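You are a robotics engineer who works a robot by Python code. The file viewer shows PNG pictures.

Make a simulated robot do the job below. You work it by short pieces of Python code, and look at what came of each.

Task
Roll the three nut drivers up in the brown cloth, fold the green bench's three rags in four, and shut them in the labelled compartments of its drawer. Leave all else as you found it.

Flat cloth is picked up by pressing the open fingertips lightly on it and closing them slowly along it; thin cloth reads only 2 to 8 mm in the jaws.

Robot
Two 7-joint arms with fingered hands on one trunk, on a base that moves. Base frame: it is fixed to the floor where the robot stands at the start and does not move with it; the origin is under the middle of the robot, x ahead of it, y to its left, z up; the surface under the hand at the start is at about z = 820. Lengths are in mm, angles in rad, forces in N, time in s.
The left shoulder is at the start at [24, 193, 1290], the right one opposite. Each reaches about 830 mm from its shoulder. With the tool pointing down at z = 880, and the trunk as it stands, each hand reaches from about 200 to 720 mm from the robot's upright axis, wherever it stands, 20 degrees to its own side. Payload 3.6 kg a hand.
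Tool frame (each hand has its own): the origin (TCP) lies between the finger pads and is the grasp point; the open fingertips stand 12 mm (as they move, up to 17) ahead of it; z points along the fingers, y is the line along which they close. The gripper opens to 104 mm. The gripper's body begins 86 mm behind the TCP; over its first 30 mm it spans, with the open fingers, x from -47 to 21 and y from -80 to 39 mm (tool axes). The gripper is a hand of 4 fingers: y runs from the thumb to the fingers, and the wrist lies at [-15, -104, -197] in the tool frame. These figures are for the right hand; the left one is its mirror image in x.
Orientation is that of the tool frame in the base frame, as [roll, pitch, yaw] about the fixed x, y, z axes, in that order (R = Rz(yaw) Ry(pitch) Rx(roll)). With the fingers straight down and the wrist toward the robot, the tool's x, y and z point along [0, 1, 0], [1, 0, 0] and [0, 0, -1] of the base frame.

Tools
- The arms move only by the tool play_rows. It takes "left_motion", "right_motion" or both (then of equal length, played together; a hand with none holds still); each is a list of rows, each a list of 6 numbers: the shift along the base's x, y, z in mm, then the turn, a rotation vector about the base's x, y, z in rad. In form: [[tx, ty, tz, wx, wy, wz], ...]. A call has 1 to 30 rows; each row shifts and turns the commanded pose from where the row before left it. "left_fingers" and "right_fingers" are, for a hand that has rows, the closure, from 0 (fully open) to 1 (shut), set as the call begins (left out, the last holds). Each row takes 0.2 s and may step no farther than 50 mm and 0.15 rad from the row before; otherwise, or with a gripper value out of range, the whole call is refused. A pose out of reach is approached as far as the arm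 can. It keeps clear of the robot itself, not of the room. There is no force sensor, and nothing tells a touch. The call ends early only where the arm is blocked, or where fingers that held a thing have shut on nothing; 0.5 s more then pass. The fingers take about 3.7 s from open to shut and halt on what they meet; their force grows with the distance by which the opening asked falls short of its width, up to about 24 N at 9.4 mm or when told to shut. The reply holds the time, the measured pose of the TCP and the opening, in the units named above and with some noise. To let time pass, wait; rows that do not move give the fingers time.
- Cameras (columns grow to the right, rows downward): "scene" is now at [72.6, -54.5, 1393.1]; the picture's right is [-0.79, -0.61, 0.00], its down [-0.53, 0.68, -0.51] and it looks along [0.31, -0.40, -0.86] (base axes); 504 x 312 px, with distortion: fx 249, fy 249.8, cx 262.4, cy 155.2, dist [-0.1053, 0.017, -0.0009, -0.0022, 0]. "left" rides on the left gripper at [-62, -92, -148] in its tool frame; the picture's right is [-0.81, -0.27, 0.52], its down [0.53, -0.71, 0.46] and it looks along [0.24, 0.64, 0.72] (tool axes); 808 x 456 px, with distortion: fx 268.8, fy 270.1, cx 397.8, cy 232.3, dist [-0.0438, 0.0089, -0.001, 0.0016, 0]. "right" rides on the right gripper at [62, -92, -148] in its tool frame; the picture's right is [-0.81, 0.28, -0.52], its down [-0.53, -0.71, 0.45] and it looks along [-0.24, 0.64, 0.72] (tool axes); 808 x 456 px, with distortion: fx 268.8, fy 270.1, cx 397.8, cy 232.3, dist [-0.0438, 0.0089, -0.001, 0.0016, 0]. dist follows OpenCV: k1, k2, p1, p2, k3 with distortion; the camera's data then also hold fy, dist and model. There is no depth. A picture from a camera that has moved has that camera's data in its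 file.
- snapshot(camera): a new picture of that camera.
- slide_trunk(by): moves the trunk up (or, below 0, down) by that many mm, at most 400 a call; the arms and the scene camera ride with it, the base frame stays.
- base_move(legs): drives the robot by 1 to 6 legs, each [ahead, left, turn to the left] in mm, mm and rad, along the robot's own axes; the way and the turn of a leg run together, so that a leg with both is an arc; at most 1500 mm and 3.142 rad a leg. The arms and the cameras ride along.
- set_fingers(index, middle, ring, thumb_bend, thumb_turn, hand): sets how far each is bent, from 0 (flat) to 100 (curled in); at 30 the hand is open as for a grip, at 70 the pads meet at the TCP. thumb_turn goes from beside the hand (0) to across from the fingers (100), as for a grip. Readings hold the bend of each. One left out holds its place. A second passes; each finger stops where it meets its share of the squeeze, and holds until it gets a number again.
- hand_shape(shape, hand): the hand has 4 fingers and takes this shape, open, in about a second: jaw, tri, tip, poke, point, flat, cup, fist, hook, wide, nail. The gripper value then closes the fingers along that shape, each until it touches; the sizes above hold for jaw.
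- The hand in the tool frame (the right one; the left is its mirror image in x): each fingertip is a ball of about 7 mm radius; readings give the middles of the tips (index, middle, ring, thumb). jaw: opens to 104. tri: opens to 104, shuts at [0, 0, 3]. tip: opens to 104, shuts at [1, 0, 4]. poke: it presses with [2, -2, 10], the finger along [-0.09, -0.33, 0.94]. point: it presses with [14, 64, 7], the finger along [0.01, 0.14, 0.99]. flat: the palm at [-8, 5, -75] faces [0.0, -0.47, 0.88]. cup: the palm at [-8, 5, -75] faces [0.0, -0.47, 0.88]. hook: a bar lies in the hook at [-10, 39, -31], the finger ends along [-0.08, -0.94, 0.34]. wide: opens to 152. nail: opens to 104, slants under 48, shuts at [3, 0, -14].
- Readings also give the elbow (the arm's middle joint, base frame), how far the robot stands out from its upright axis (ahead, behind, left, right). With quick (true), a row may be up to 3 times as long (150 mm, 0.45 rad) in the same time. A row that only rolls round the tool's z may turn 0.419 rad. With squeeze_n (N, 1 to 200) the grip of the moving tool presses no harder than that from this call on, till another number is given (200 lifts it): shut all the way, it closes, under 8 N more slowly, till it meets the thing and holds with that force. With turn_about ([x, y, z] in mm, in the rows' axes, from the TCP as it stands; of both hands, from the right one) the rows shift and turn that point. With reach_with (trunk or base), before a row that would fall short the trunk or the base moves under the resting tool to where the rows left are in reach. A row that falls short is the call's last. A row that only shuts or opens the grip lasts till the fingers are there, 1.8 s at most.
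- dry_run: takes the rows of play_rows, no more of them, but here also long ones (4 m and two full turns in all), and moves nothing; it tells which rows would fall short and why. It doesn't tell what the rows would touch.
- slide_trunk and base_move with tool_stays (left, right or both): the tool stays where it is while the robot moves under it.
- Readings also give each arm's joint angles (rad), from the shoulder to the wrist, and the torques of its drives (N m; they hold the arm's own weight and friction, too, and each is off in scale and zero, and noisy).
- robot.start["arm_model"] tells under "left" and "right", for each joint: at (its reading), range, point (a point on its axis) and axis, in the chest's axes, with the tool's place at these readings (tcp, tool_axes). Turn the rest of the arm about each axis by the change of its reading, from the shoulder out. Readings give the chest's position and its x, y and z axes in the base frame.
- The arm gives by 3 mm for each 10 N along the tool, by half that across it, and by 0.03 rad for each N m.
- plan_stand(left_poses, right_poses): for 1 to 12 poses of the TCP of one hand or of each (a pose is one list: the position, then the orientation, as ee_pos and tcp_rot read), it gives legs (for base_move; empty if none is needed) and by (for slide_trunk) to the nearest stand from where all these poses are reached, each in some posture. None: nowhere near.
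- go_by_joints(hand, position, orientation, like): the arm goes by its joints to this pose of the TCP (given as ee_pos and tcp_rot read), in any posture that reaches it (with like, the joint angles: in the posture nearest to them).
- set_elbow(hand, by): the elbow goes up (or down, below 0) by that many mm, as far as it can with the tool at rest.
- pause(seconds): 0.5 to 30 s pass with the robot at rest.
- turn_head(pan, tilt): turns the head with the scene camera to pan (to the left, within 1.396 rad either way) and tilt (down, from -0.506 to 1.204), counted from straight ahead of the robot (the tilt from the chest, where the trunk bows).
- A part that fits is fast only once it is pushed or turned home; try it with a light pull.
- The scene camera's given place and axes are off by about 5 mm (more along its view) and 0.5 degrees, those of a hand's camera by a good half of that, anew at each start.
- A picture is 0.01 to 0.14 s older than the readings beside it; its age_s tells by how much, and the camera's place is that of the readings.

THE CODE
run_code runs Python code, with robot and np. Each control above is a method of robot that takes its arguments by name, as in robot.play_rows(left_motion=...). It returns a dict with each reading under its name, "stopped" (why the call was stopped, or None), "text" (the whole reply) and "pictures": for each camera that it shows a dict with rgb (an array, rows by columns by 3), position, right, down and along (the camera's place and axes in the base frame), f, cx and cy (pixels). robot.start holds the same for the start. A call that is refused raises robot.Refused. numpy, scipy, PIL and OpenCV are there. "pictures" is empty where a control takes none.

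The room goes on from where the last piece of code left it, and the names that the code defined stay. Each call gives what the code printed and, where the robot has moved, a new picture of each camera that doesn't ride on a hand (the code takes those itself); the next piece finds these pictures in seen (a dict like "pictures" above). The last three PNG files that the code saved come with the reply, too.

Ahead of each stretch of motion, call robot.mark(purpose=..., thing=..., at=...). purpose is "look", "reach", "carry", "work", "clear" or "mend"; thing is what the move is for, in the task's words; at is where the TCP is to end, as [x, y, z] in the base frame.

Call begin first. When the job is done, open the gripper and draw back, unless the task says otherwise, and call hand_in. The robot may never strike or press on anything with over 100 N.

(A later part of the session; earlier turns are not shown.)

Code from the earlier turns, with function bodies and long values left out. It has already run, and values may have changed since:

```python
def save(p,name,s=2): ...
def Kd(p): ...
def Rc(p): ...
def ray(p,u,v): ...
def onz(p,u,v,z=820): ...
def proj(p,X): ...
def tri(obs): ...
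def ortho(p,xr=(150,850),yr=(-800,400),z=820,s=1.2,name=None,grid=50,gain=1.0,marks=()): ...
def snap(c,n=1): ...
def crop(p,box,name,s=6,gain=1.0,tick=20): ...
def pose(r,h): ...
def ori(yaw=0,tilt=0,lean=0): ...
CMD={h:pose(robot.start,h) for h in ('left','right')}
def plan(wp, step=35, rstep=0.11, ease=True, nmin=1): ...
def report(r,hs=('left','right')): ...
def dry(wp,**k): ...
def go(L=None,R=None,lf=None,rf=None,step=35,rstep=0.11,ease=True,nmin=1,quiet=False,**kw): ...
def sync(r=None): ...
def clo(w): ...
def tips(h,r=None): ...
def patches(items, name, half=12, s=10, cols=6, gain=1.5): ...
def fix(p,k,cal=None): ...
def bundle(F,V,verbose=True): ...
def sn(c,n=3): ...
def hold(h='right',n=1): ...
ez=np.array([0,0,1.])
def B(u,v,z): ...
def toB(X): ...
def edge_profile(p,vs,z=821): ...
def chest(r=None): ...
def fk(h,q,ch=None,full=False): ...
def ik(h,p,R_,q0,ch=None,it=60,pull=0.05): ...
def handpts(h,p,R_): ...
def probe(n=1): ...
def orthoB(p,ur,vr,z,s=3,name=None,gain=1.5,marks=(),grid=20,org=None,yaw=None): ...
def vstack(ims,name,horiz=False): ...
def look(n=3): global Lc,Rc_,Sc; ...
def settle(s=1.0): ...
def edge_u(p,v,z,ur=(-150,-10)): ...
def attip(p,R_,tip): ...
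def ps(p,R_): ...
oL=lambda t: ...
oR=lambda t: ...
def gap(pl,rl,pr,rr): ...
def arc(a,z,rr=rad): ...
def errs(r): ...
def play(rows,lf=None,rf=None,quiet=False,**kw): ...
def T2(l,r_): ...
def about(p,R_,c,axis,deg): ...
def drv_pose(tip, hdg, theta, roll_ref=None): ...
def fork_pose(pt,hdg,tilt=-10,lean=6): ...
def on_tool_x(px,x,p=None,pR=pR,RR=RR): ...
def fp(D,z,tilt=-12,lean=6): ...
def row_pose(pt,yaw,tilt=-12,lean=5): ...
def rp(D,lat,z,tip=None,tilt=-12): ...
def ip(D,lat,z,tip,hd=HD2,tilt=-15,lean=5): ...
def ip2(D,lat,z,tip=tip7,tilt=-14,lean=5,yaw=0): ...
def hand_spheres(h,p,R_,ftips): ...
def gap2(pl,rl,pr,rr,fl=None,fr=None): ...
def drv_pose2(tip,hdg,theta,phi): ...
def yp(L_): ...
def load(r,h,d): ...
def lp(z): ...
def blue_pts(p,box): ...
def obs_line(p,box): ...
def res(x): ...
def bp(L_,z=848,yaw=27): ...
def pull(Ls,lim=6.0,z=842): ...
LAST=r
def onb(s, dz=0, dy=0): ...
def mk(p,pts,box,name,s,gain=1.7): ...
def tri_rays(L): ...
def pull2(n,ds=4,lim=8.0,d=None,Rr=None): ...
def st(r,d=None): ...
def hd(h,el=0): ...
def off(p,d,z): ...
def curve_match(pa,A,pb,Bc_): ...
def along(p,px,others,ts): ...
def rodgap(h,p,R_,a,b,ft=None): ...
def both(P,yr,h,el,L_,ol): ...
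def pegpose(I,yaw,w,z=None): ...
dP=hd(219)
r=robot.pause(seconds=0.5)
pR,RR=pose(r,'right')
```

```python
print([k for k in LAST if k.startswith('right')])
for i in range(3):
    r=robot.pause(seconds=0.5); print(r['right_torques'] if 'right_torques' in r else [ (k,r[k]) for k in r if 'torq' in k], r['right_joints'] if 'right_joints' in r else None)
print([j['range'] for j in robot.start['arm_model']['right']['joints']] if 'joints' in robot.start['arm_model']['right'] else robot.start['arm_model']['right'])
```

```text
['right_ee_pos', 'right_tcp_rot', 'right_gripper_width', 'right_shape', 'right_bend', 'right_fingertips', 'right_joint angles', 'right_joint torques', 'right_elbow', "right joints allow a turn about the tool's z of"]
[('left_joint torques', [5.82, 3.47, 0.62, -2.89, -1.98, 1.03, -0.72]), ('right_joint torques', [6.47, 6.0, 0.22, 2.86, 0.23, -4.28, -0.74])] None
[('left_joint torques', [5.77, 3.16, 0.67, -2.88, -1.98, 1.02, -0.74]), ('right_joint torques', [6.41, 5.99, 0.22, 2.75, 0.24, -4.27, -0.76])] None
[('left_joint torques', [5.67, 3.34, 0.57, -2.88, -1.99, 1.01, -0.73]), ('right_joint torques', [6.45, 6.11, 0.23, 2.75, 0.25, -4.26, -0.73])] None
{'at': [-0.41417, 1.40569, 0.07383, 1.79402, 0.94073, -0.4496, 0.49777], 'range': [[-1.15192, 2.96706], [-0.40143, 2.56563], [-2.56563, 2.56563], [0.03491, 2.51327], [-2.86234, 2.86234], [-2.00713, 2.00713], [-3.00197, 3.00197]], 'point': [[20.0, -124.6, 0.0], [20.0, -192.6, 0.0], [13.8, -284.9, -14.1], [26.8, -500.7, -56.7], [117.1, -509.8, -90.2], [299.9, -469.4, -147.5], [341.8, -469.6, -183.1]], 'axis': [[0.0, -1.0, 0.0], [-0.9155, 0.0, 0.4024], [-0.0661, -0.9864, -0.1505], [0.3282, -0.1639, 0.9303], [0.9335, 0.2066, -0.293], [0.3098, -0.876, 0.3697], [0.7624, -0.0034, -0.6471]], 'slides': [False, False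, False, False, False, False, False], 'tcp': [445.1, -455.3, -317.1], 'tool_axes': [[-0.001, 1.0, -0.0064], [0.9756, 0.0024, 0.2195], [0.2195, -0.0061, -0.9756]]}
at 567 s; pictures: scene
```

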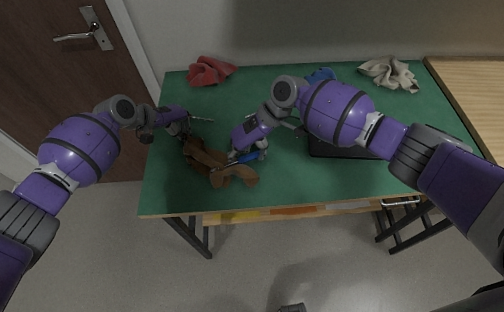

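```python
q=r['right_joint angles']; print(q)
P_,Ro,pts,axs=fk('right',q,full=True)
X=pR+RR.apply([8,75,-10]); f=hd(36)
print('tau per N (to hold):',[round(float(-axs[i]@np.cross(X-pts[i],f))/1000,3) for i in range(7)])
print('tau per N up at tips:',[round(float(-axs[i]@np.cross(pR-pts[i],ez))/1000,3) for i in range(7)])
com=pR+RR.apply([-10,-45,-125])
print('hand weight per kg:',[round(float(-axs[i]@np.cross(com-pts[i],-9.81*ez))/1000,3) for i in range(7)])
print(r['right_joint torques'])
q=r['left_joint angles']; P_,Ro,pts,axs=fk('left',q,full=True); pL,RL=pose(r,'left')
print('L up:',[round(float(-axs[i]@np.cross(pL-pts[i],ez))/1000,3) for i in range(7)])
com=pL+RL.apply([10,-45,-125]); print('L hand/kg:',[round(float(-axs[i]@np.cross(com-pts[i],-9.81*ez))/1000,3) for i in range(7)]); print(r['left_joint torques'])
```

```text
[1.0, 0.412, -1.042, 1.206, 1.463, -1.14, -1.208]
tau per N (to hold): [-0.359, 0.229, -0.272, -0.047, -0.019, -0.248, -0.035]
tau per N up at tips: [-0.434, 0.109, -0.273, -0.22, -0.096, -0.028, -0.009]
hand weight per kg: [4.388, -0.761, 2.449, 2.016, 0.517, 0.178, 0.029]
[6.45, 6.11, 0.23, 2.75, 0.25, -4.26, -0.73]
L up: [-0.541, 0.046, -0.287, -0.248, -0.075, -0.076, -0.012]
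L hand/kg: [5.084, -0.091, 2.4, 2.132, 0.353, 0.436, 0.031]
[5.67, 3.34, 0.57, -2.88, -1.99, 1.01, -0.73]
at 567 s; pictures: none, as the robot has not moved
```

```python
def Tq(r,Xt=(8,75,-10),f=None):
    f=-dP if f is None else f
    P_,Ro,pts,axs=fk('right',r['right_joint angles'],full=True); pR,RR=pose(r,'right'); X=pR+RR.apply(Xt); com=pR+RR.apply([-10,-45,-125])
    a=np.array([-axs[i]@np.cross(X-pts[i],f)/1000 for i in range(7)]); g=np.array([-axs[i]@np.cross(com-pts[i],-9.81*ez)/1000 for i in range(7)])
    t=np.array(r['right_joint torques'])-1.1*g
    return float(a[4:]@t[4:]/(a[4:]@a[4:]))
def st2(r):
    D=np.linalg.norm(pose(r,'right')[0]+pose(r,'right')[1].apply([0,44,0])-pose(r,'left')[0])
    print('Didx',round(D,1),'T',round(Tq(r),1),'err',round(-load(r,'right',dP),1),'z',round(load(r,'right',ez),1),'idx',r['right_fingertips'][0],'th',r['right_fingertips'][3],r['left_bend'][:4],r['stopped'])
st2(r)
c=CMD['right'][0]+CMD['right'][1].apply([4,62,0])
for i in range(3):
    p,R_=about(*CMD['right'],c,ez,5); r=go(R=[(p,R_)],rstep=0.05,quiet=True); st2(r)
    if r['stopped']: break
def push(n,ds=4,lim=34):
    for i in range(n):
        r=go(R=[(CMD['right'][0]+ds*dP,CMD['right'][1])],step=6,quiet=True); st2(r)
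        if r['stopped'] or Tq(r)>lim: break
if not r['stopped']: push(4,4,30)
look(4)
crop(Lc,(340,50,760,350),'l.png',3,2.2); crop(Rc_,(240,110,560,440),'r.png',4,2.2)
```

```text
Didx 167.0 T 18.2 err 9.4 z 3.5 idx [-2.1, 44.1, 3.6] th [5.6, -30.2, 2.9] [67.0, 72.0, 72.0, 70.0] None
Didx 166.3 T 15.9 err 8.2 z 3.5 idx [-2.1, 44.1, 3.6] th [8.3, -29.2, 2.6] [67.0, 72.0, 72.0, 70.0] None
Didx 164.5 T 15.0 err 8.3 z 4.0 idx [-2.8, 42.7, 3.1] th [12.1, -30.9, 3.3] [67.0, 72.0, 72.0, 70.0] None
Didx 162.6 T 15.7 err 8.5 z 3.9 idx [-3.1, 41.6, 3.2] th [13.5, -31.3, 2.8] [67.0, 72.0, 72.0, 70.0] None
Didx 163.8 T 20.5 err 11.0 z 4.2 idx [-2.1, 43.0, 2.8] th [11.4, -30.6, 3.3] [67.0, 72.0, 72.0, 70.0] None
Didx 165.8 T 25.1 err 12.3 z 4.2 idx [-2.1, 43.0, 2.8] th [10.5, -31.4, 2.4] [66.0, 72.0, 72.0, 70.0] None
Didx 167.5 T 26.9 err 13.8 z 4.6 idx [-4.4, 44.3, 3.4] th [10.9, -30.1, 2.9] [66.0, 72.0, 72.0, 70.0] None
Didx 170.0 T 28.4 err 13.8 z 4.9 idx [-4.4, 44.3, 3.4] th [10.9, -30.1, 2.9] [66.0, 72.0, 72.0, 70.0] None
at 573 s; pictures: scene, l.png, r.png
```

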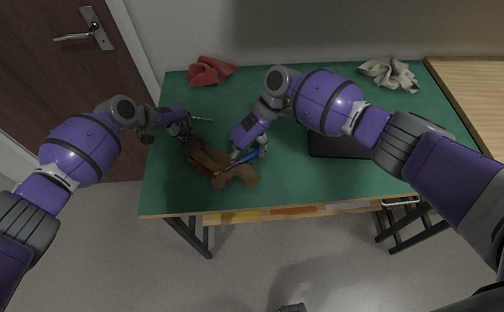

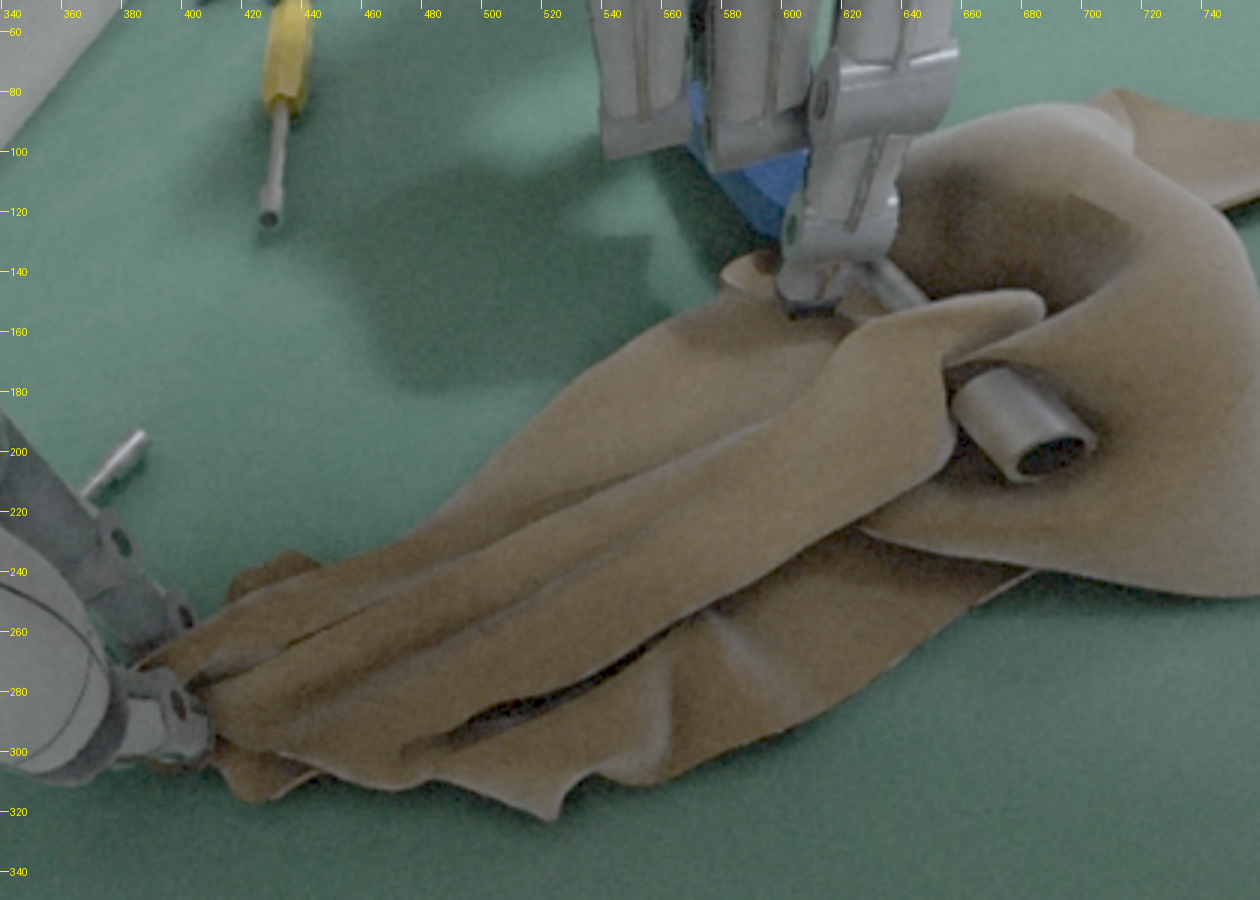

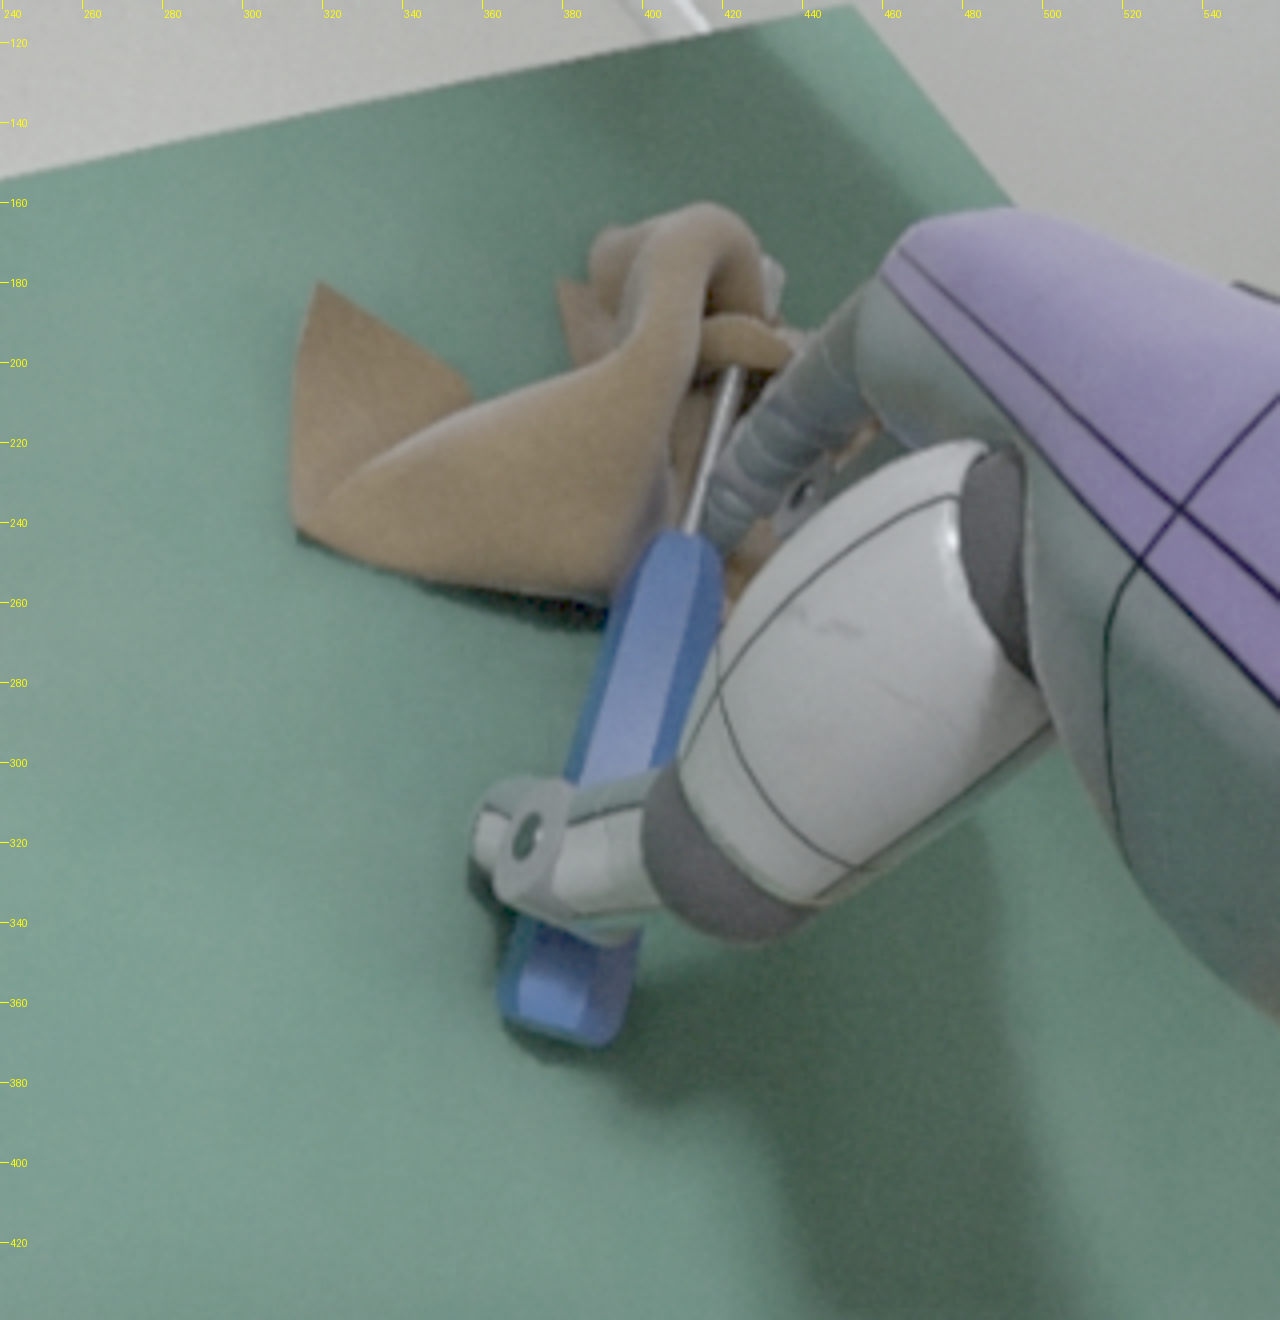

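```python
def Fz(r,h='left'):
    P_,Ro,pts,axs=fk(h,r[h+'_joint angles'],full=True); p,R_=pose(r,h); com=p+R_.apply([10 if h=='left' else -10,-45,-125])
    a=np.array([-axs[i]@np.cross(p-pts[i],ez)/1000 for i in range(7)]); g=np.array([-axs[i]@np.cross(com-pts[i],-9.81*ez)/1000 for i in range(7)])
    t=np.array(r[h+'_joint torques']); return (t/a).round(1)[[0,2,3,4]],(g/a).round(1)[[0,2,3,4]]
print(Fz(r))
for dz in (4,4):
    r=go(L=[(CMD['left'][0]-dz*ez,CMD['left'][1])],step=2,quiet=True); print(round(load(r,'left',ez),1),Fz(r)[0],r['stopped'])
    if r['stopped']: break
if not r['stopped']: push(6,4,40)
look(4)
crop(Lc,(340,50,760,350),'l.png',3,2.2); crop(Rc_,(240,110,560,440),'r.png',4,2.2)
```

```text
(array([-10.4,  -1.6,  10.8,  25.4]), array([-9.4, -8.4, -8.6, -4.8]))
17.4 [-5.3  2.6 19.1 40.6] None
left pos [540.9 125.1 836.1] err [ 0.2 -5.6 23.1] rerr [-1.1 -0.2 -0. ] w 0.0 bend [66.0, 72.0, 72.0, 70.0, 100.0] elbow [215.0, 315.0, 1094.0]
STOPPED stopped in row 3 (left hand): the arm was blocked; the commanded pose is now the measured one
["left joints allow a turn about the tool's z of: [0.524, -2.269]", 'stopped in row 3 (left hand): the arm was blocked; the commanded pose is now the measured one']
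0.0 [-29.3 -22.7  -5.8   8.1] stopped in row 3 (left hand): the arm was blocked; the commanded pose is now the measured one
at 578 s; pictures: scene, l.png, r.png
```

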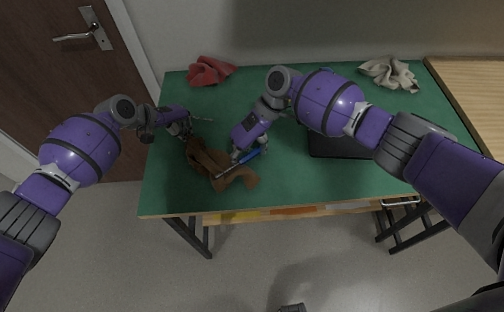

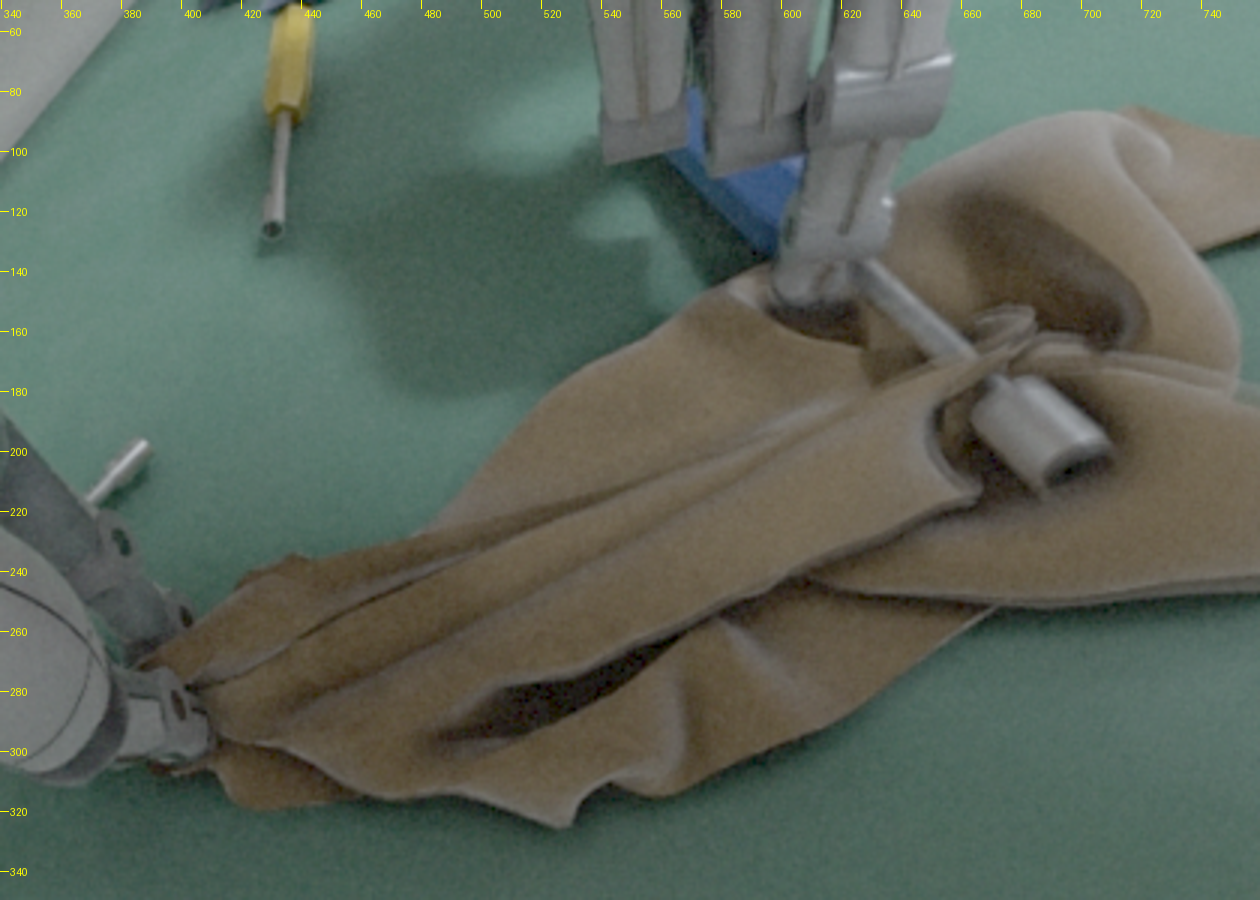

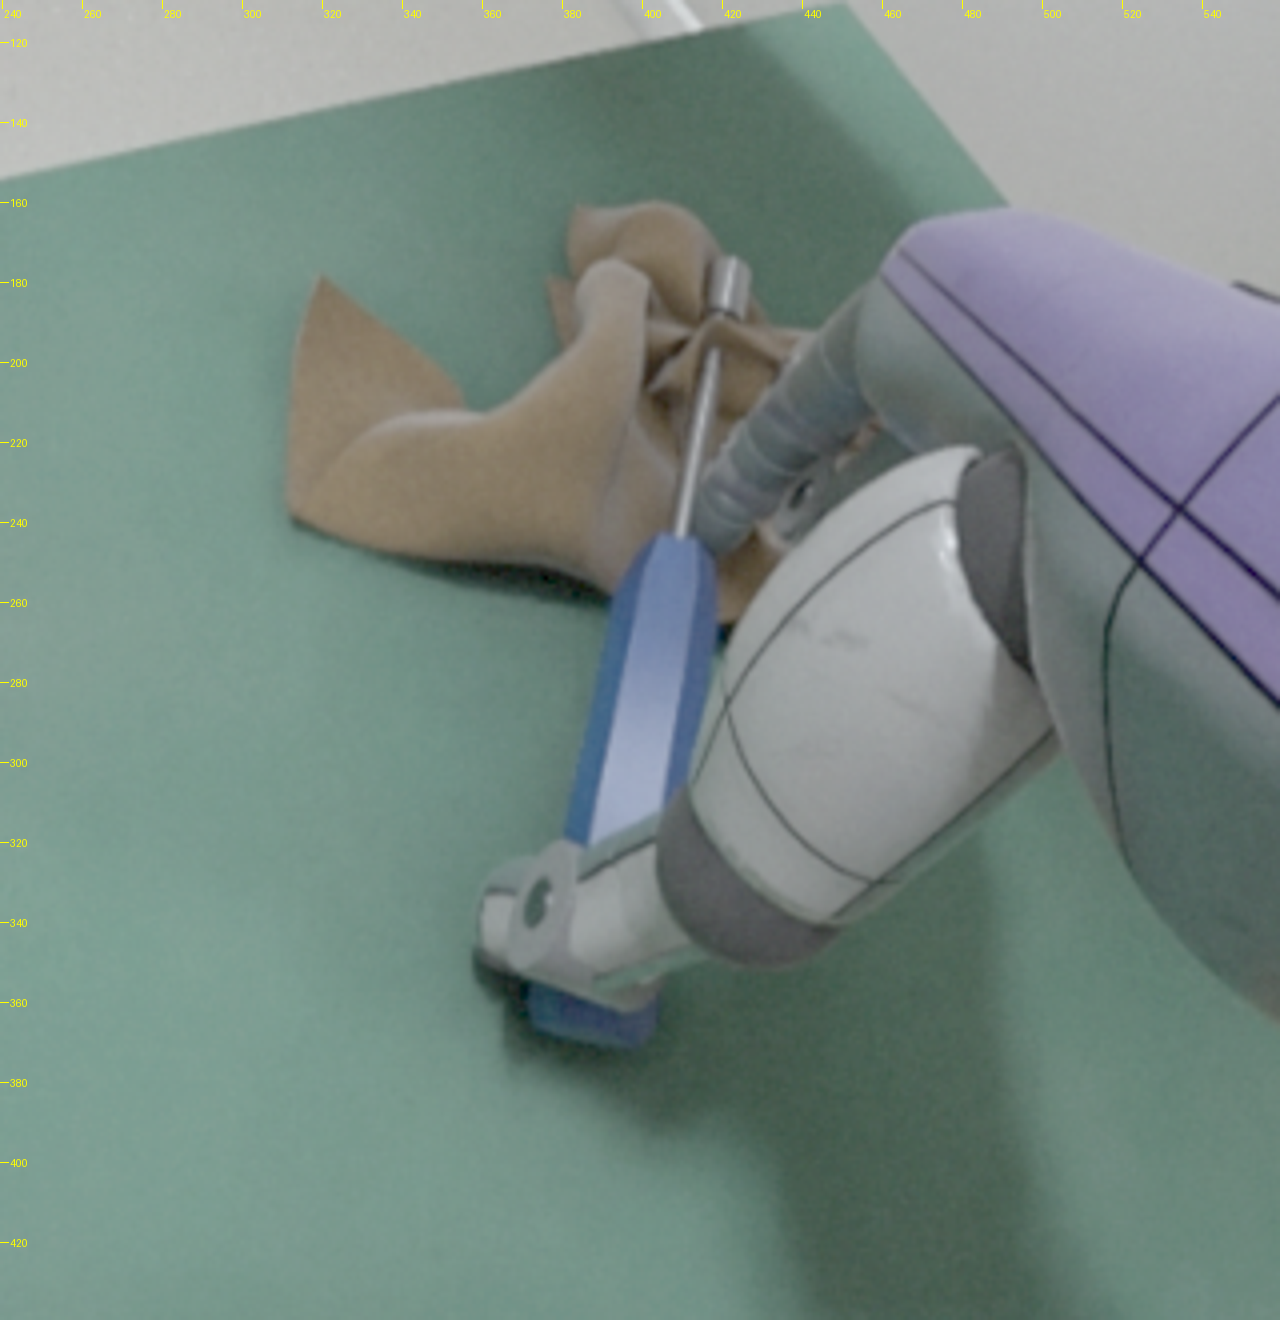

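```python
r=robot.pause(seconds=0.6); LAST=r; report(r); st2(r)
look(8); crop(Lc,(560,100,760,270),'l.png',6,2.2,10); crop(Rc_,(360,150,470,260),'r.png',10,2.2,10)
```

```text
left pos [540.8 125.3 835.8] err [-0.1  0.2 -0.3] rerr [-0. -0.  0.] w 0.0 bend [66.0, 72.0, 72.0, 70.0, 100.0] elbow [215.0, 314.0, 1094.0]
right pos [440.4 -41.9 837.6] err [-0.9  0.5 -0.4] rerr [0.1 0.  0.4] w 67.5 bend [41.0, 94.0, 96.0, 45.0, 98.0] elbow [238.0, -271.0, 1099.0]
Didx 170.0 T 8.7 err -0.4 z -0.4 idx [-3.3, 44.8, 3.2] th [4.4, -39.6, 3.0] [66.0, 72.0, 72.0, 70.0] None
at 581 s; pictures: scene, l.png, r.png
```

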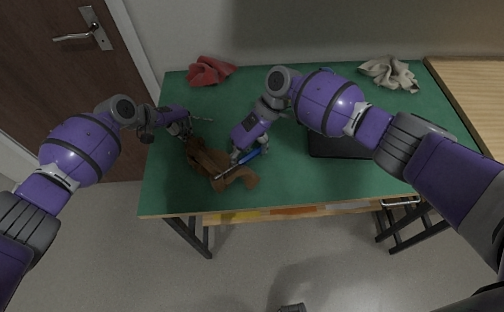

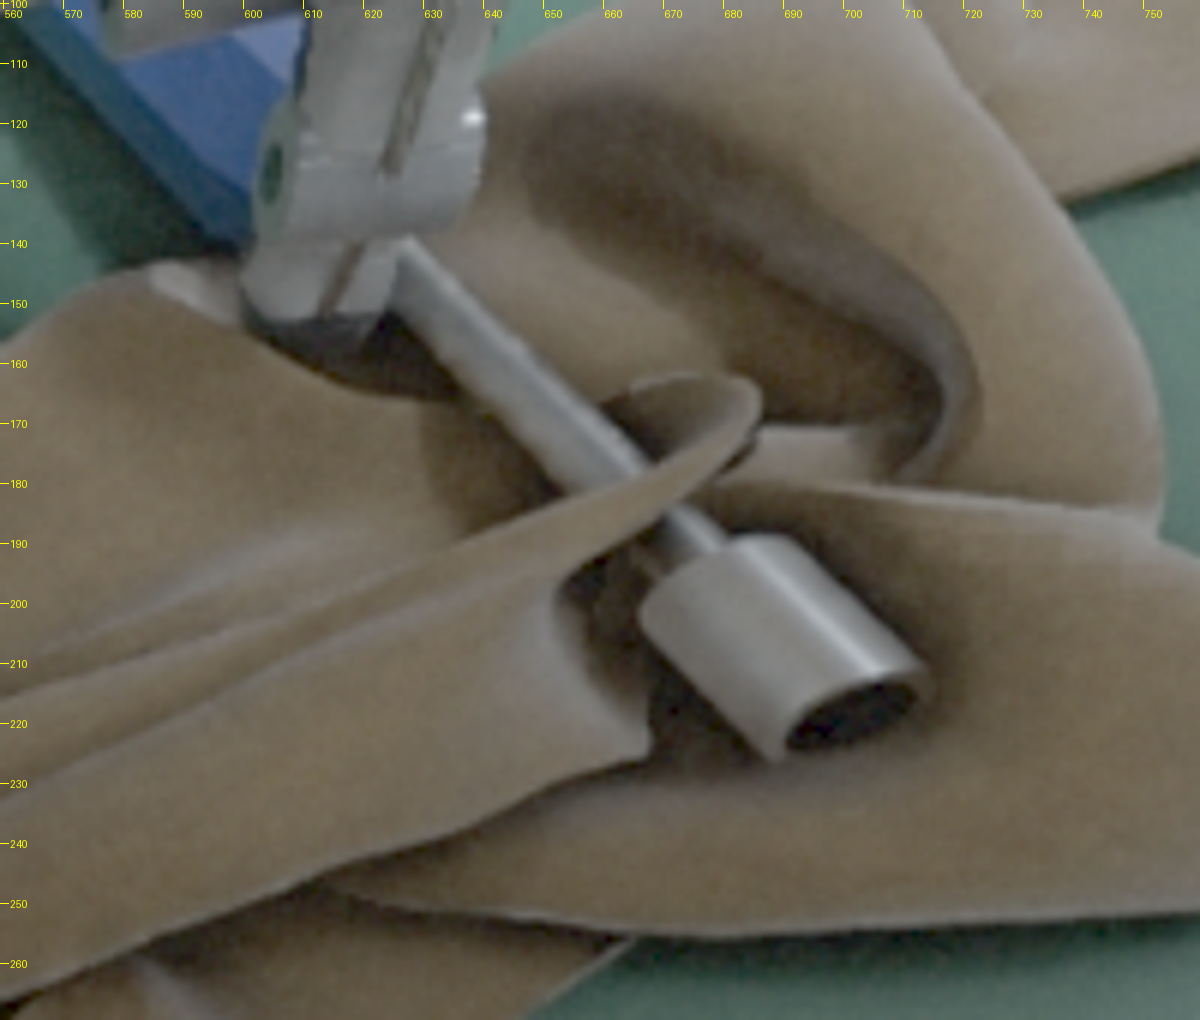

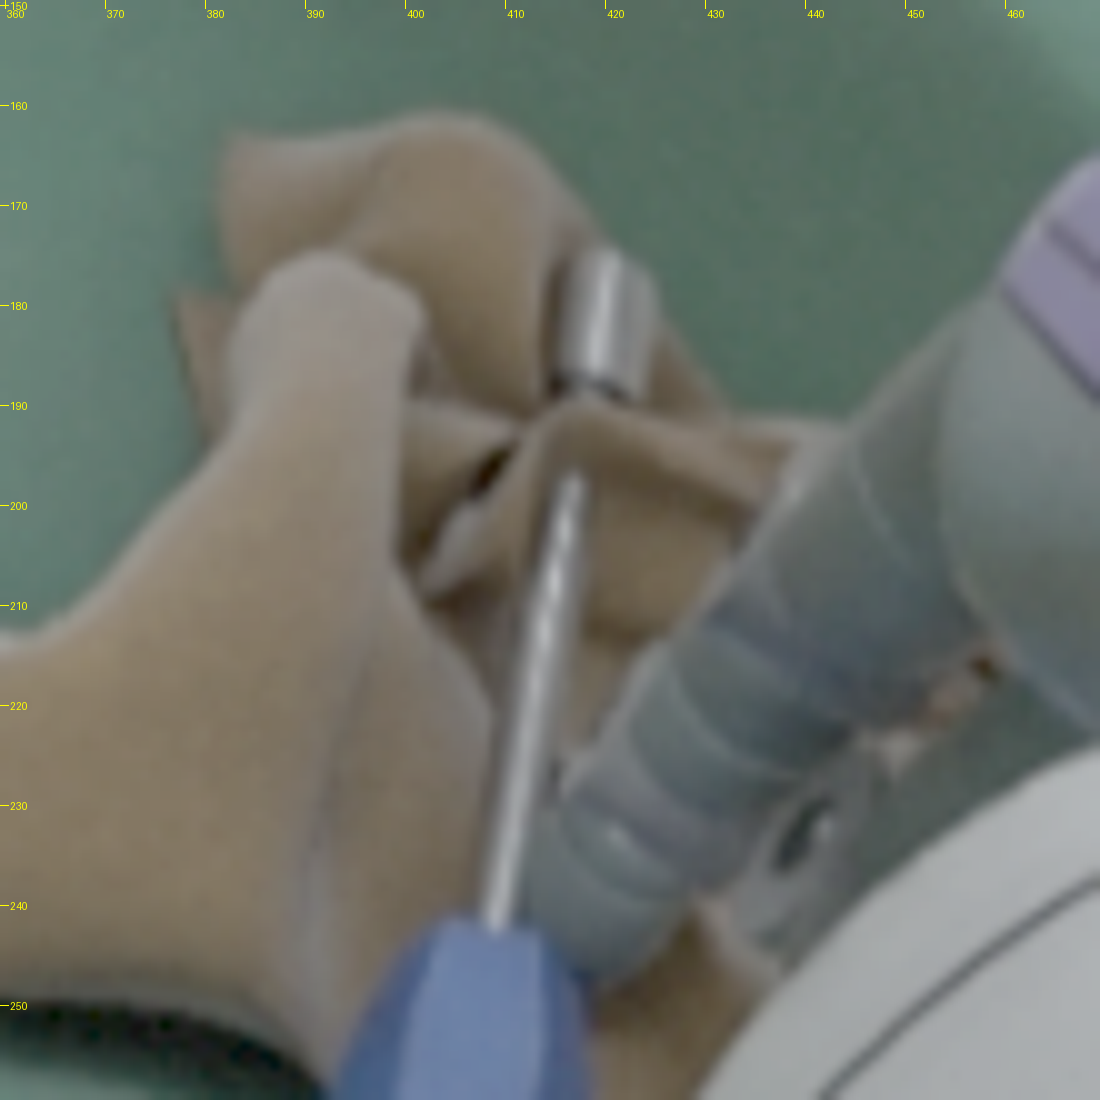

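```python
for dz in (8,7):
    r=go(L=[(CMD['left'][0]-dz*ez,CMD['left'][1])],step=4,quiet=True); print(round(load(r,'left',ez),1),r['stopped'])
r=go(R=[(CMD['right'][0]+2*dP+CMD['right'][1].apply([0,4,0]),CMD['right'][1])],rf=clo(60),nmin=2,quiet=True); st2(r)
def push(n,ds=4,lim=34):
    for i in range(n):
        r=go(R=[(CMD['right'][0]+ds*dP,CMD['right'][1])],step=6,quiet=True); st2(r)
        if r['stopped'] or Tq(r)>lim or -load(r,'right',dP)>14: break
push(7,4,32)
look(4)
crop(Lc,(340,50,780,350),'l.png',3,2.2); crop(Rc_,(240,110,560,440),'r.png',4,2.2)
```

```text
6.7 None
13.4 None
right pos [443.9 -39.6 839. ] err [5.4 0.3 1. ] rerr [ 0.4 -0.4 -1. ] w 39.2 bend [54.0, 96.0, 98.0, 60.0, 98.0] elbow [238.0, -272.0, 1098.0]
STOPPED stopped in row 1 (left hand): the arm was blocked; the commanded pose is now the measured one
["right joints allow a turn about the tool's z of: [3.665, -0.698]", 'stopped in row 1 (left hand): the arm was blocked; the commanded pose is now the measured one']
Didx 164.0 T 10.7 err -0.0 z 0.0 idx [-1.1, 26.8, 2.8] th [9.6, -15.1, -0.6] [66.0, 72.0, 72.0, 70.0] stopped in row 1 (left hand): the arm was blocked; the commanded pose is now the measured one
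Didx 167.0 T 11.3 err 0.9 z 1.3 idx [-0.8, 23.0, 4.2] th [11.5, -13.4, 1.0] [66.0, 72.0, 72.0, 70.0] None
Didx 170.1 T 12.8 err 1.5 z 1.6 idx [-1.7, 27.7, 4.2] th [9.7, -18.0, 2.4] [66.0, 72.0, 72.0, 70.0] None
Didx 172.3 T 15.1 err 2.6 z 1.5 idx [-1.8, 28.4, 4.4] th [9.7, -18.0, 2.4] [66.0, 72.0, 72.0, 70.0] None
Didx 174.3 T 18.4 err 4.0 z 1.6 idx [-1.9, 30.3, 4.4] th [9.7, -18.0, 2.4] [66.0, 72.0, 72.0, 70.0] None
Didx 176.7 T 20.0 err 4.6 z 1.9 idx [-2.7, 32.6, 5.1] th [10.8, -17.7, 2.1] [66.0, 72.0, 72.0, 70.0] None
Didx 179.0 T 21.7 err 5.5 z 2.2 idx [-2.7, 32.6, 5.1] th [11.8, -17.3, 0.5] [65.0, 72.0, 72.0, 70.0] None
Didx 181.5 T 24.1 err 6.0 z 2.0 idx [-2.7, 32.9, 4.9] th [12.1, -15.4, 1.0] [65.0, 72.0, 72.0, 70.0] None
at 589 s; pictures: scene, l.png, r.png
```

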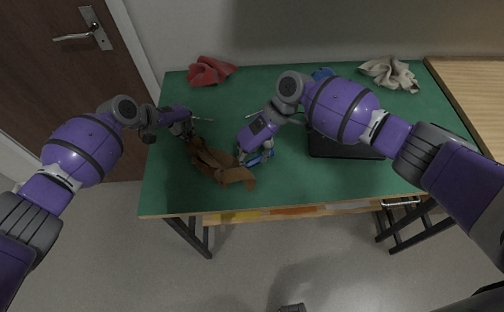

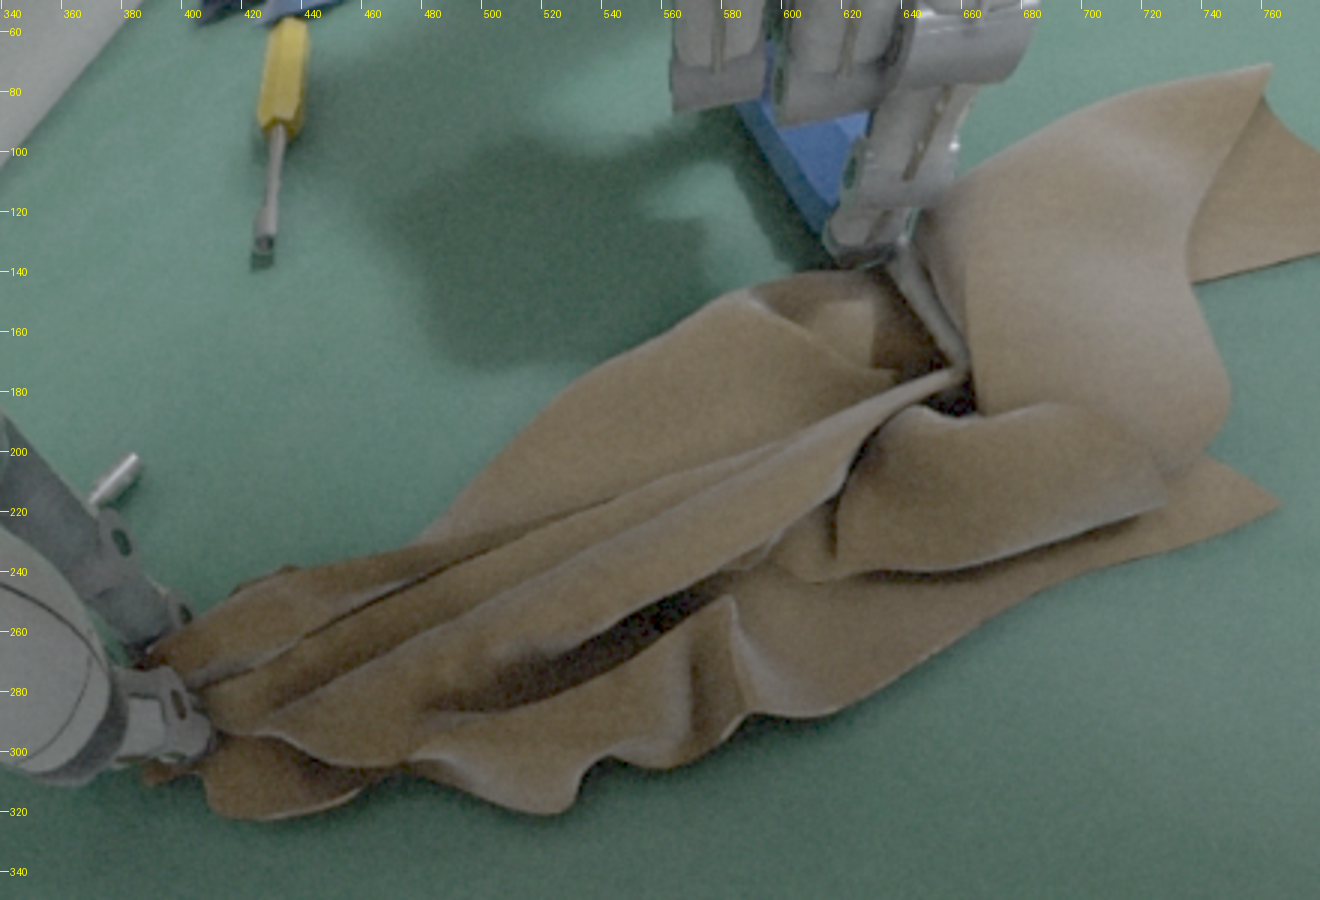

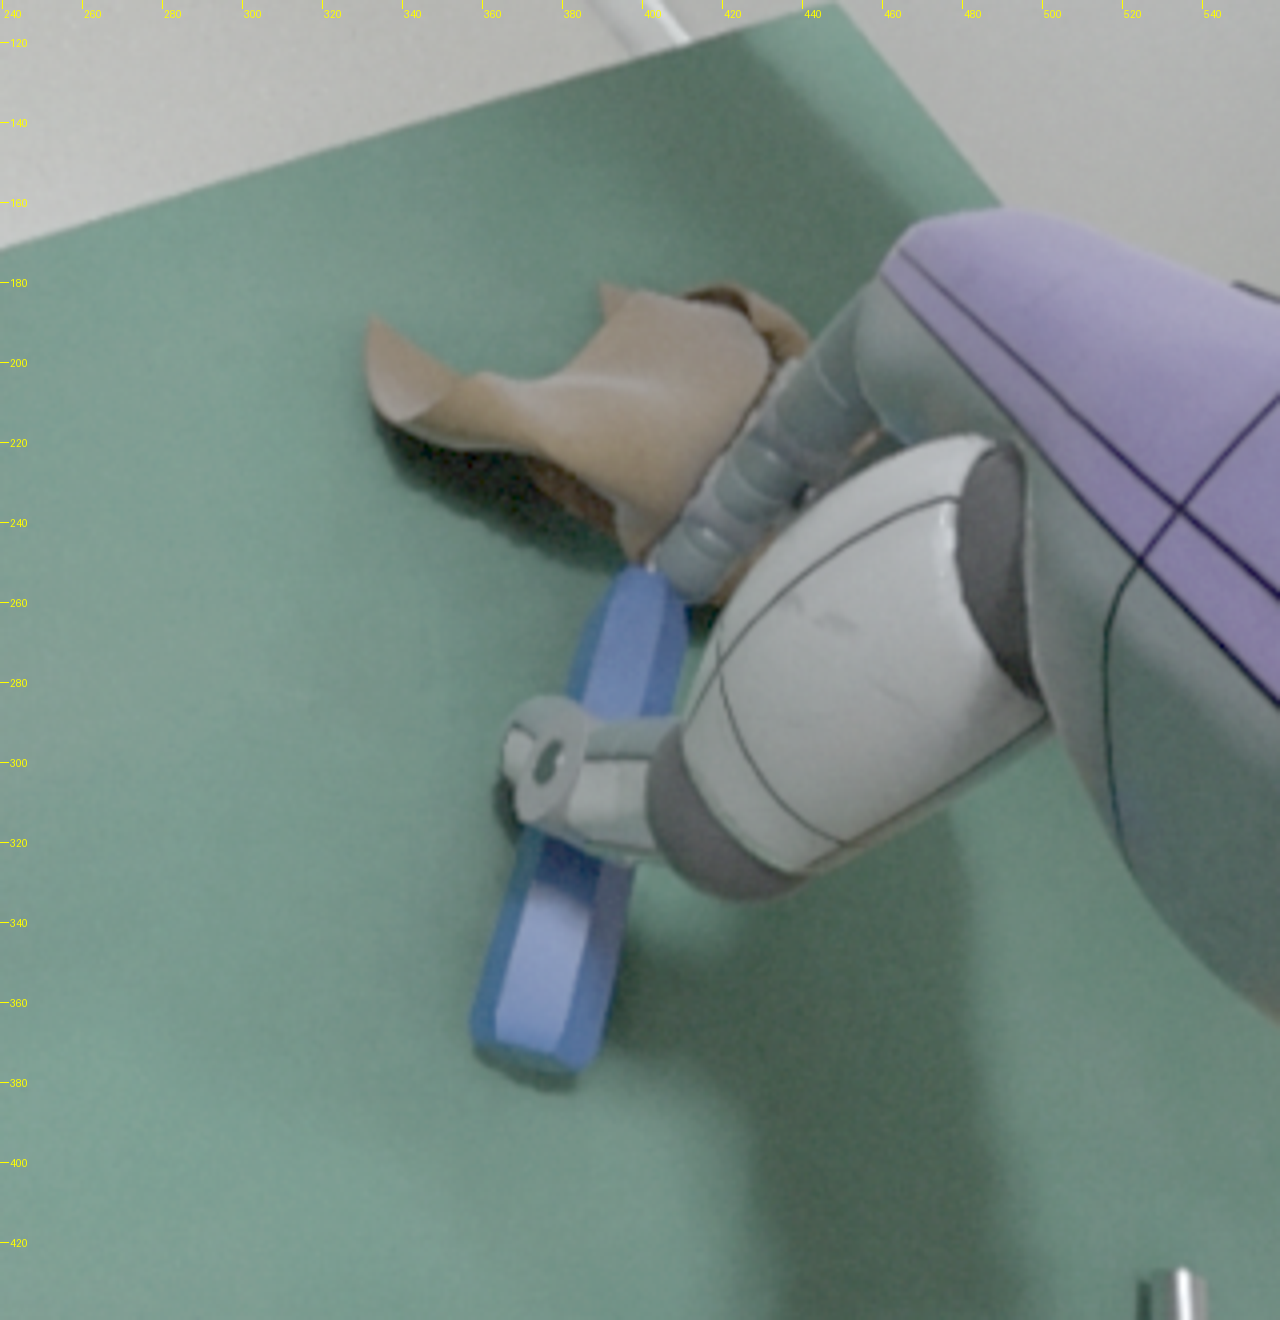

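```python
for dz in (6,6):
    r=go(L=[(CMD['left'][0]-dz*ez,CMD['left'][1])],step=4,quiet=True); print(round(load(r,'left',ez),1),round(load(r,'left',dP),1),r['stopped'])
def push(n,ds=4,lim=34):
    T0=0
    for i in range(n):
        r=go(R=[(CMD['right'][0]+ds*dP,CMD['right'][1])],step=6,quiet=True); st2(r); T=Tq(r,(6,62,-6))
        if r['stopped'] or T>lim or T<T0-8: break
        T0=T
push(6,3.5,36)
look(4)
crop(Lc,(340,50,780,350),'l.png',3,2.2); crop(Rc_,(240,110,560,440),'r.png',4,2.2); crop(Sc,(170,115,290,210),'s.png',9,2.0,10)
```

```text
5.1 2.9 None
10.7 2.7 None
Didx 185.7 T 26.7 err 5.6 z 2.5 idx [-3.8, 34.4, 5.0] th [12.8, -15.7, 2.0] [65.0, 72.0, 72.0, 70.0] None
Didx 188.2 T 28.2 err 6.6 z 2.7 idx [-3.8, 34.4, 5.0] th [12.8, -15.7, 2.0] [65.0, 72.0, 72.0, 70.0] None
Didx 191.9 T 28.8 err 7.1 z 2.9 idx [-4.0, 35.5, 5.3] th [11.9, -15.2, 0.8] [65.0, 73.0, 72.0, 70.0] None
Didx 194.4 T 30.7 err 7.9 z 3.2 idx [-3.5, 37.7, 4.9] th [11.9, -15.2, 0.8] [65.0, 73.0, 72.0, 70.0] None
Didx 196.2 T 32.8 err 9.3 z 2.8 idx [-3.5, 38.0, 5.0] th [11.9, -15.2, 0.8] [65.0, 73.0, 72.0, 70.0] None
Didx 198.6 T 35.6 err 10.1 z 3.3 idx [-2.3, 39.3, 5.0] th [11.9, -15.2, 0.8] [65.0, 73.0, 72.0, 70.0] None
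at 596 s; pictures: scene, l.png, r.png, s.png
```

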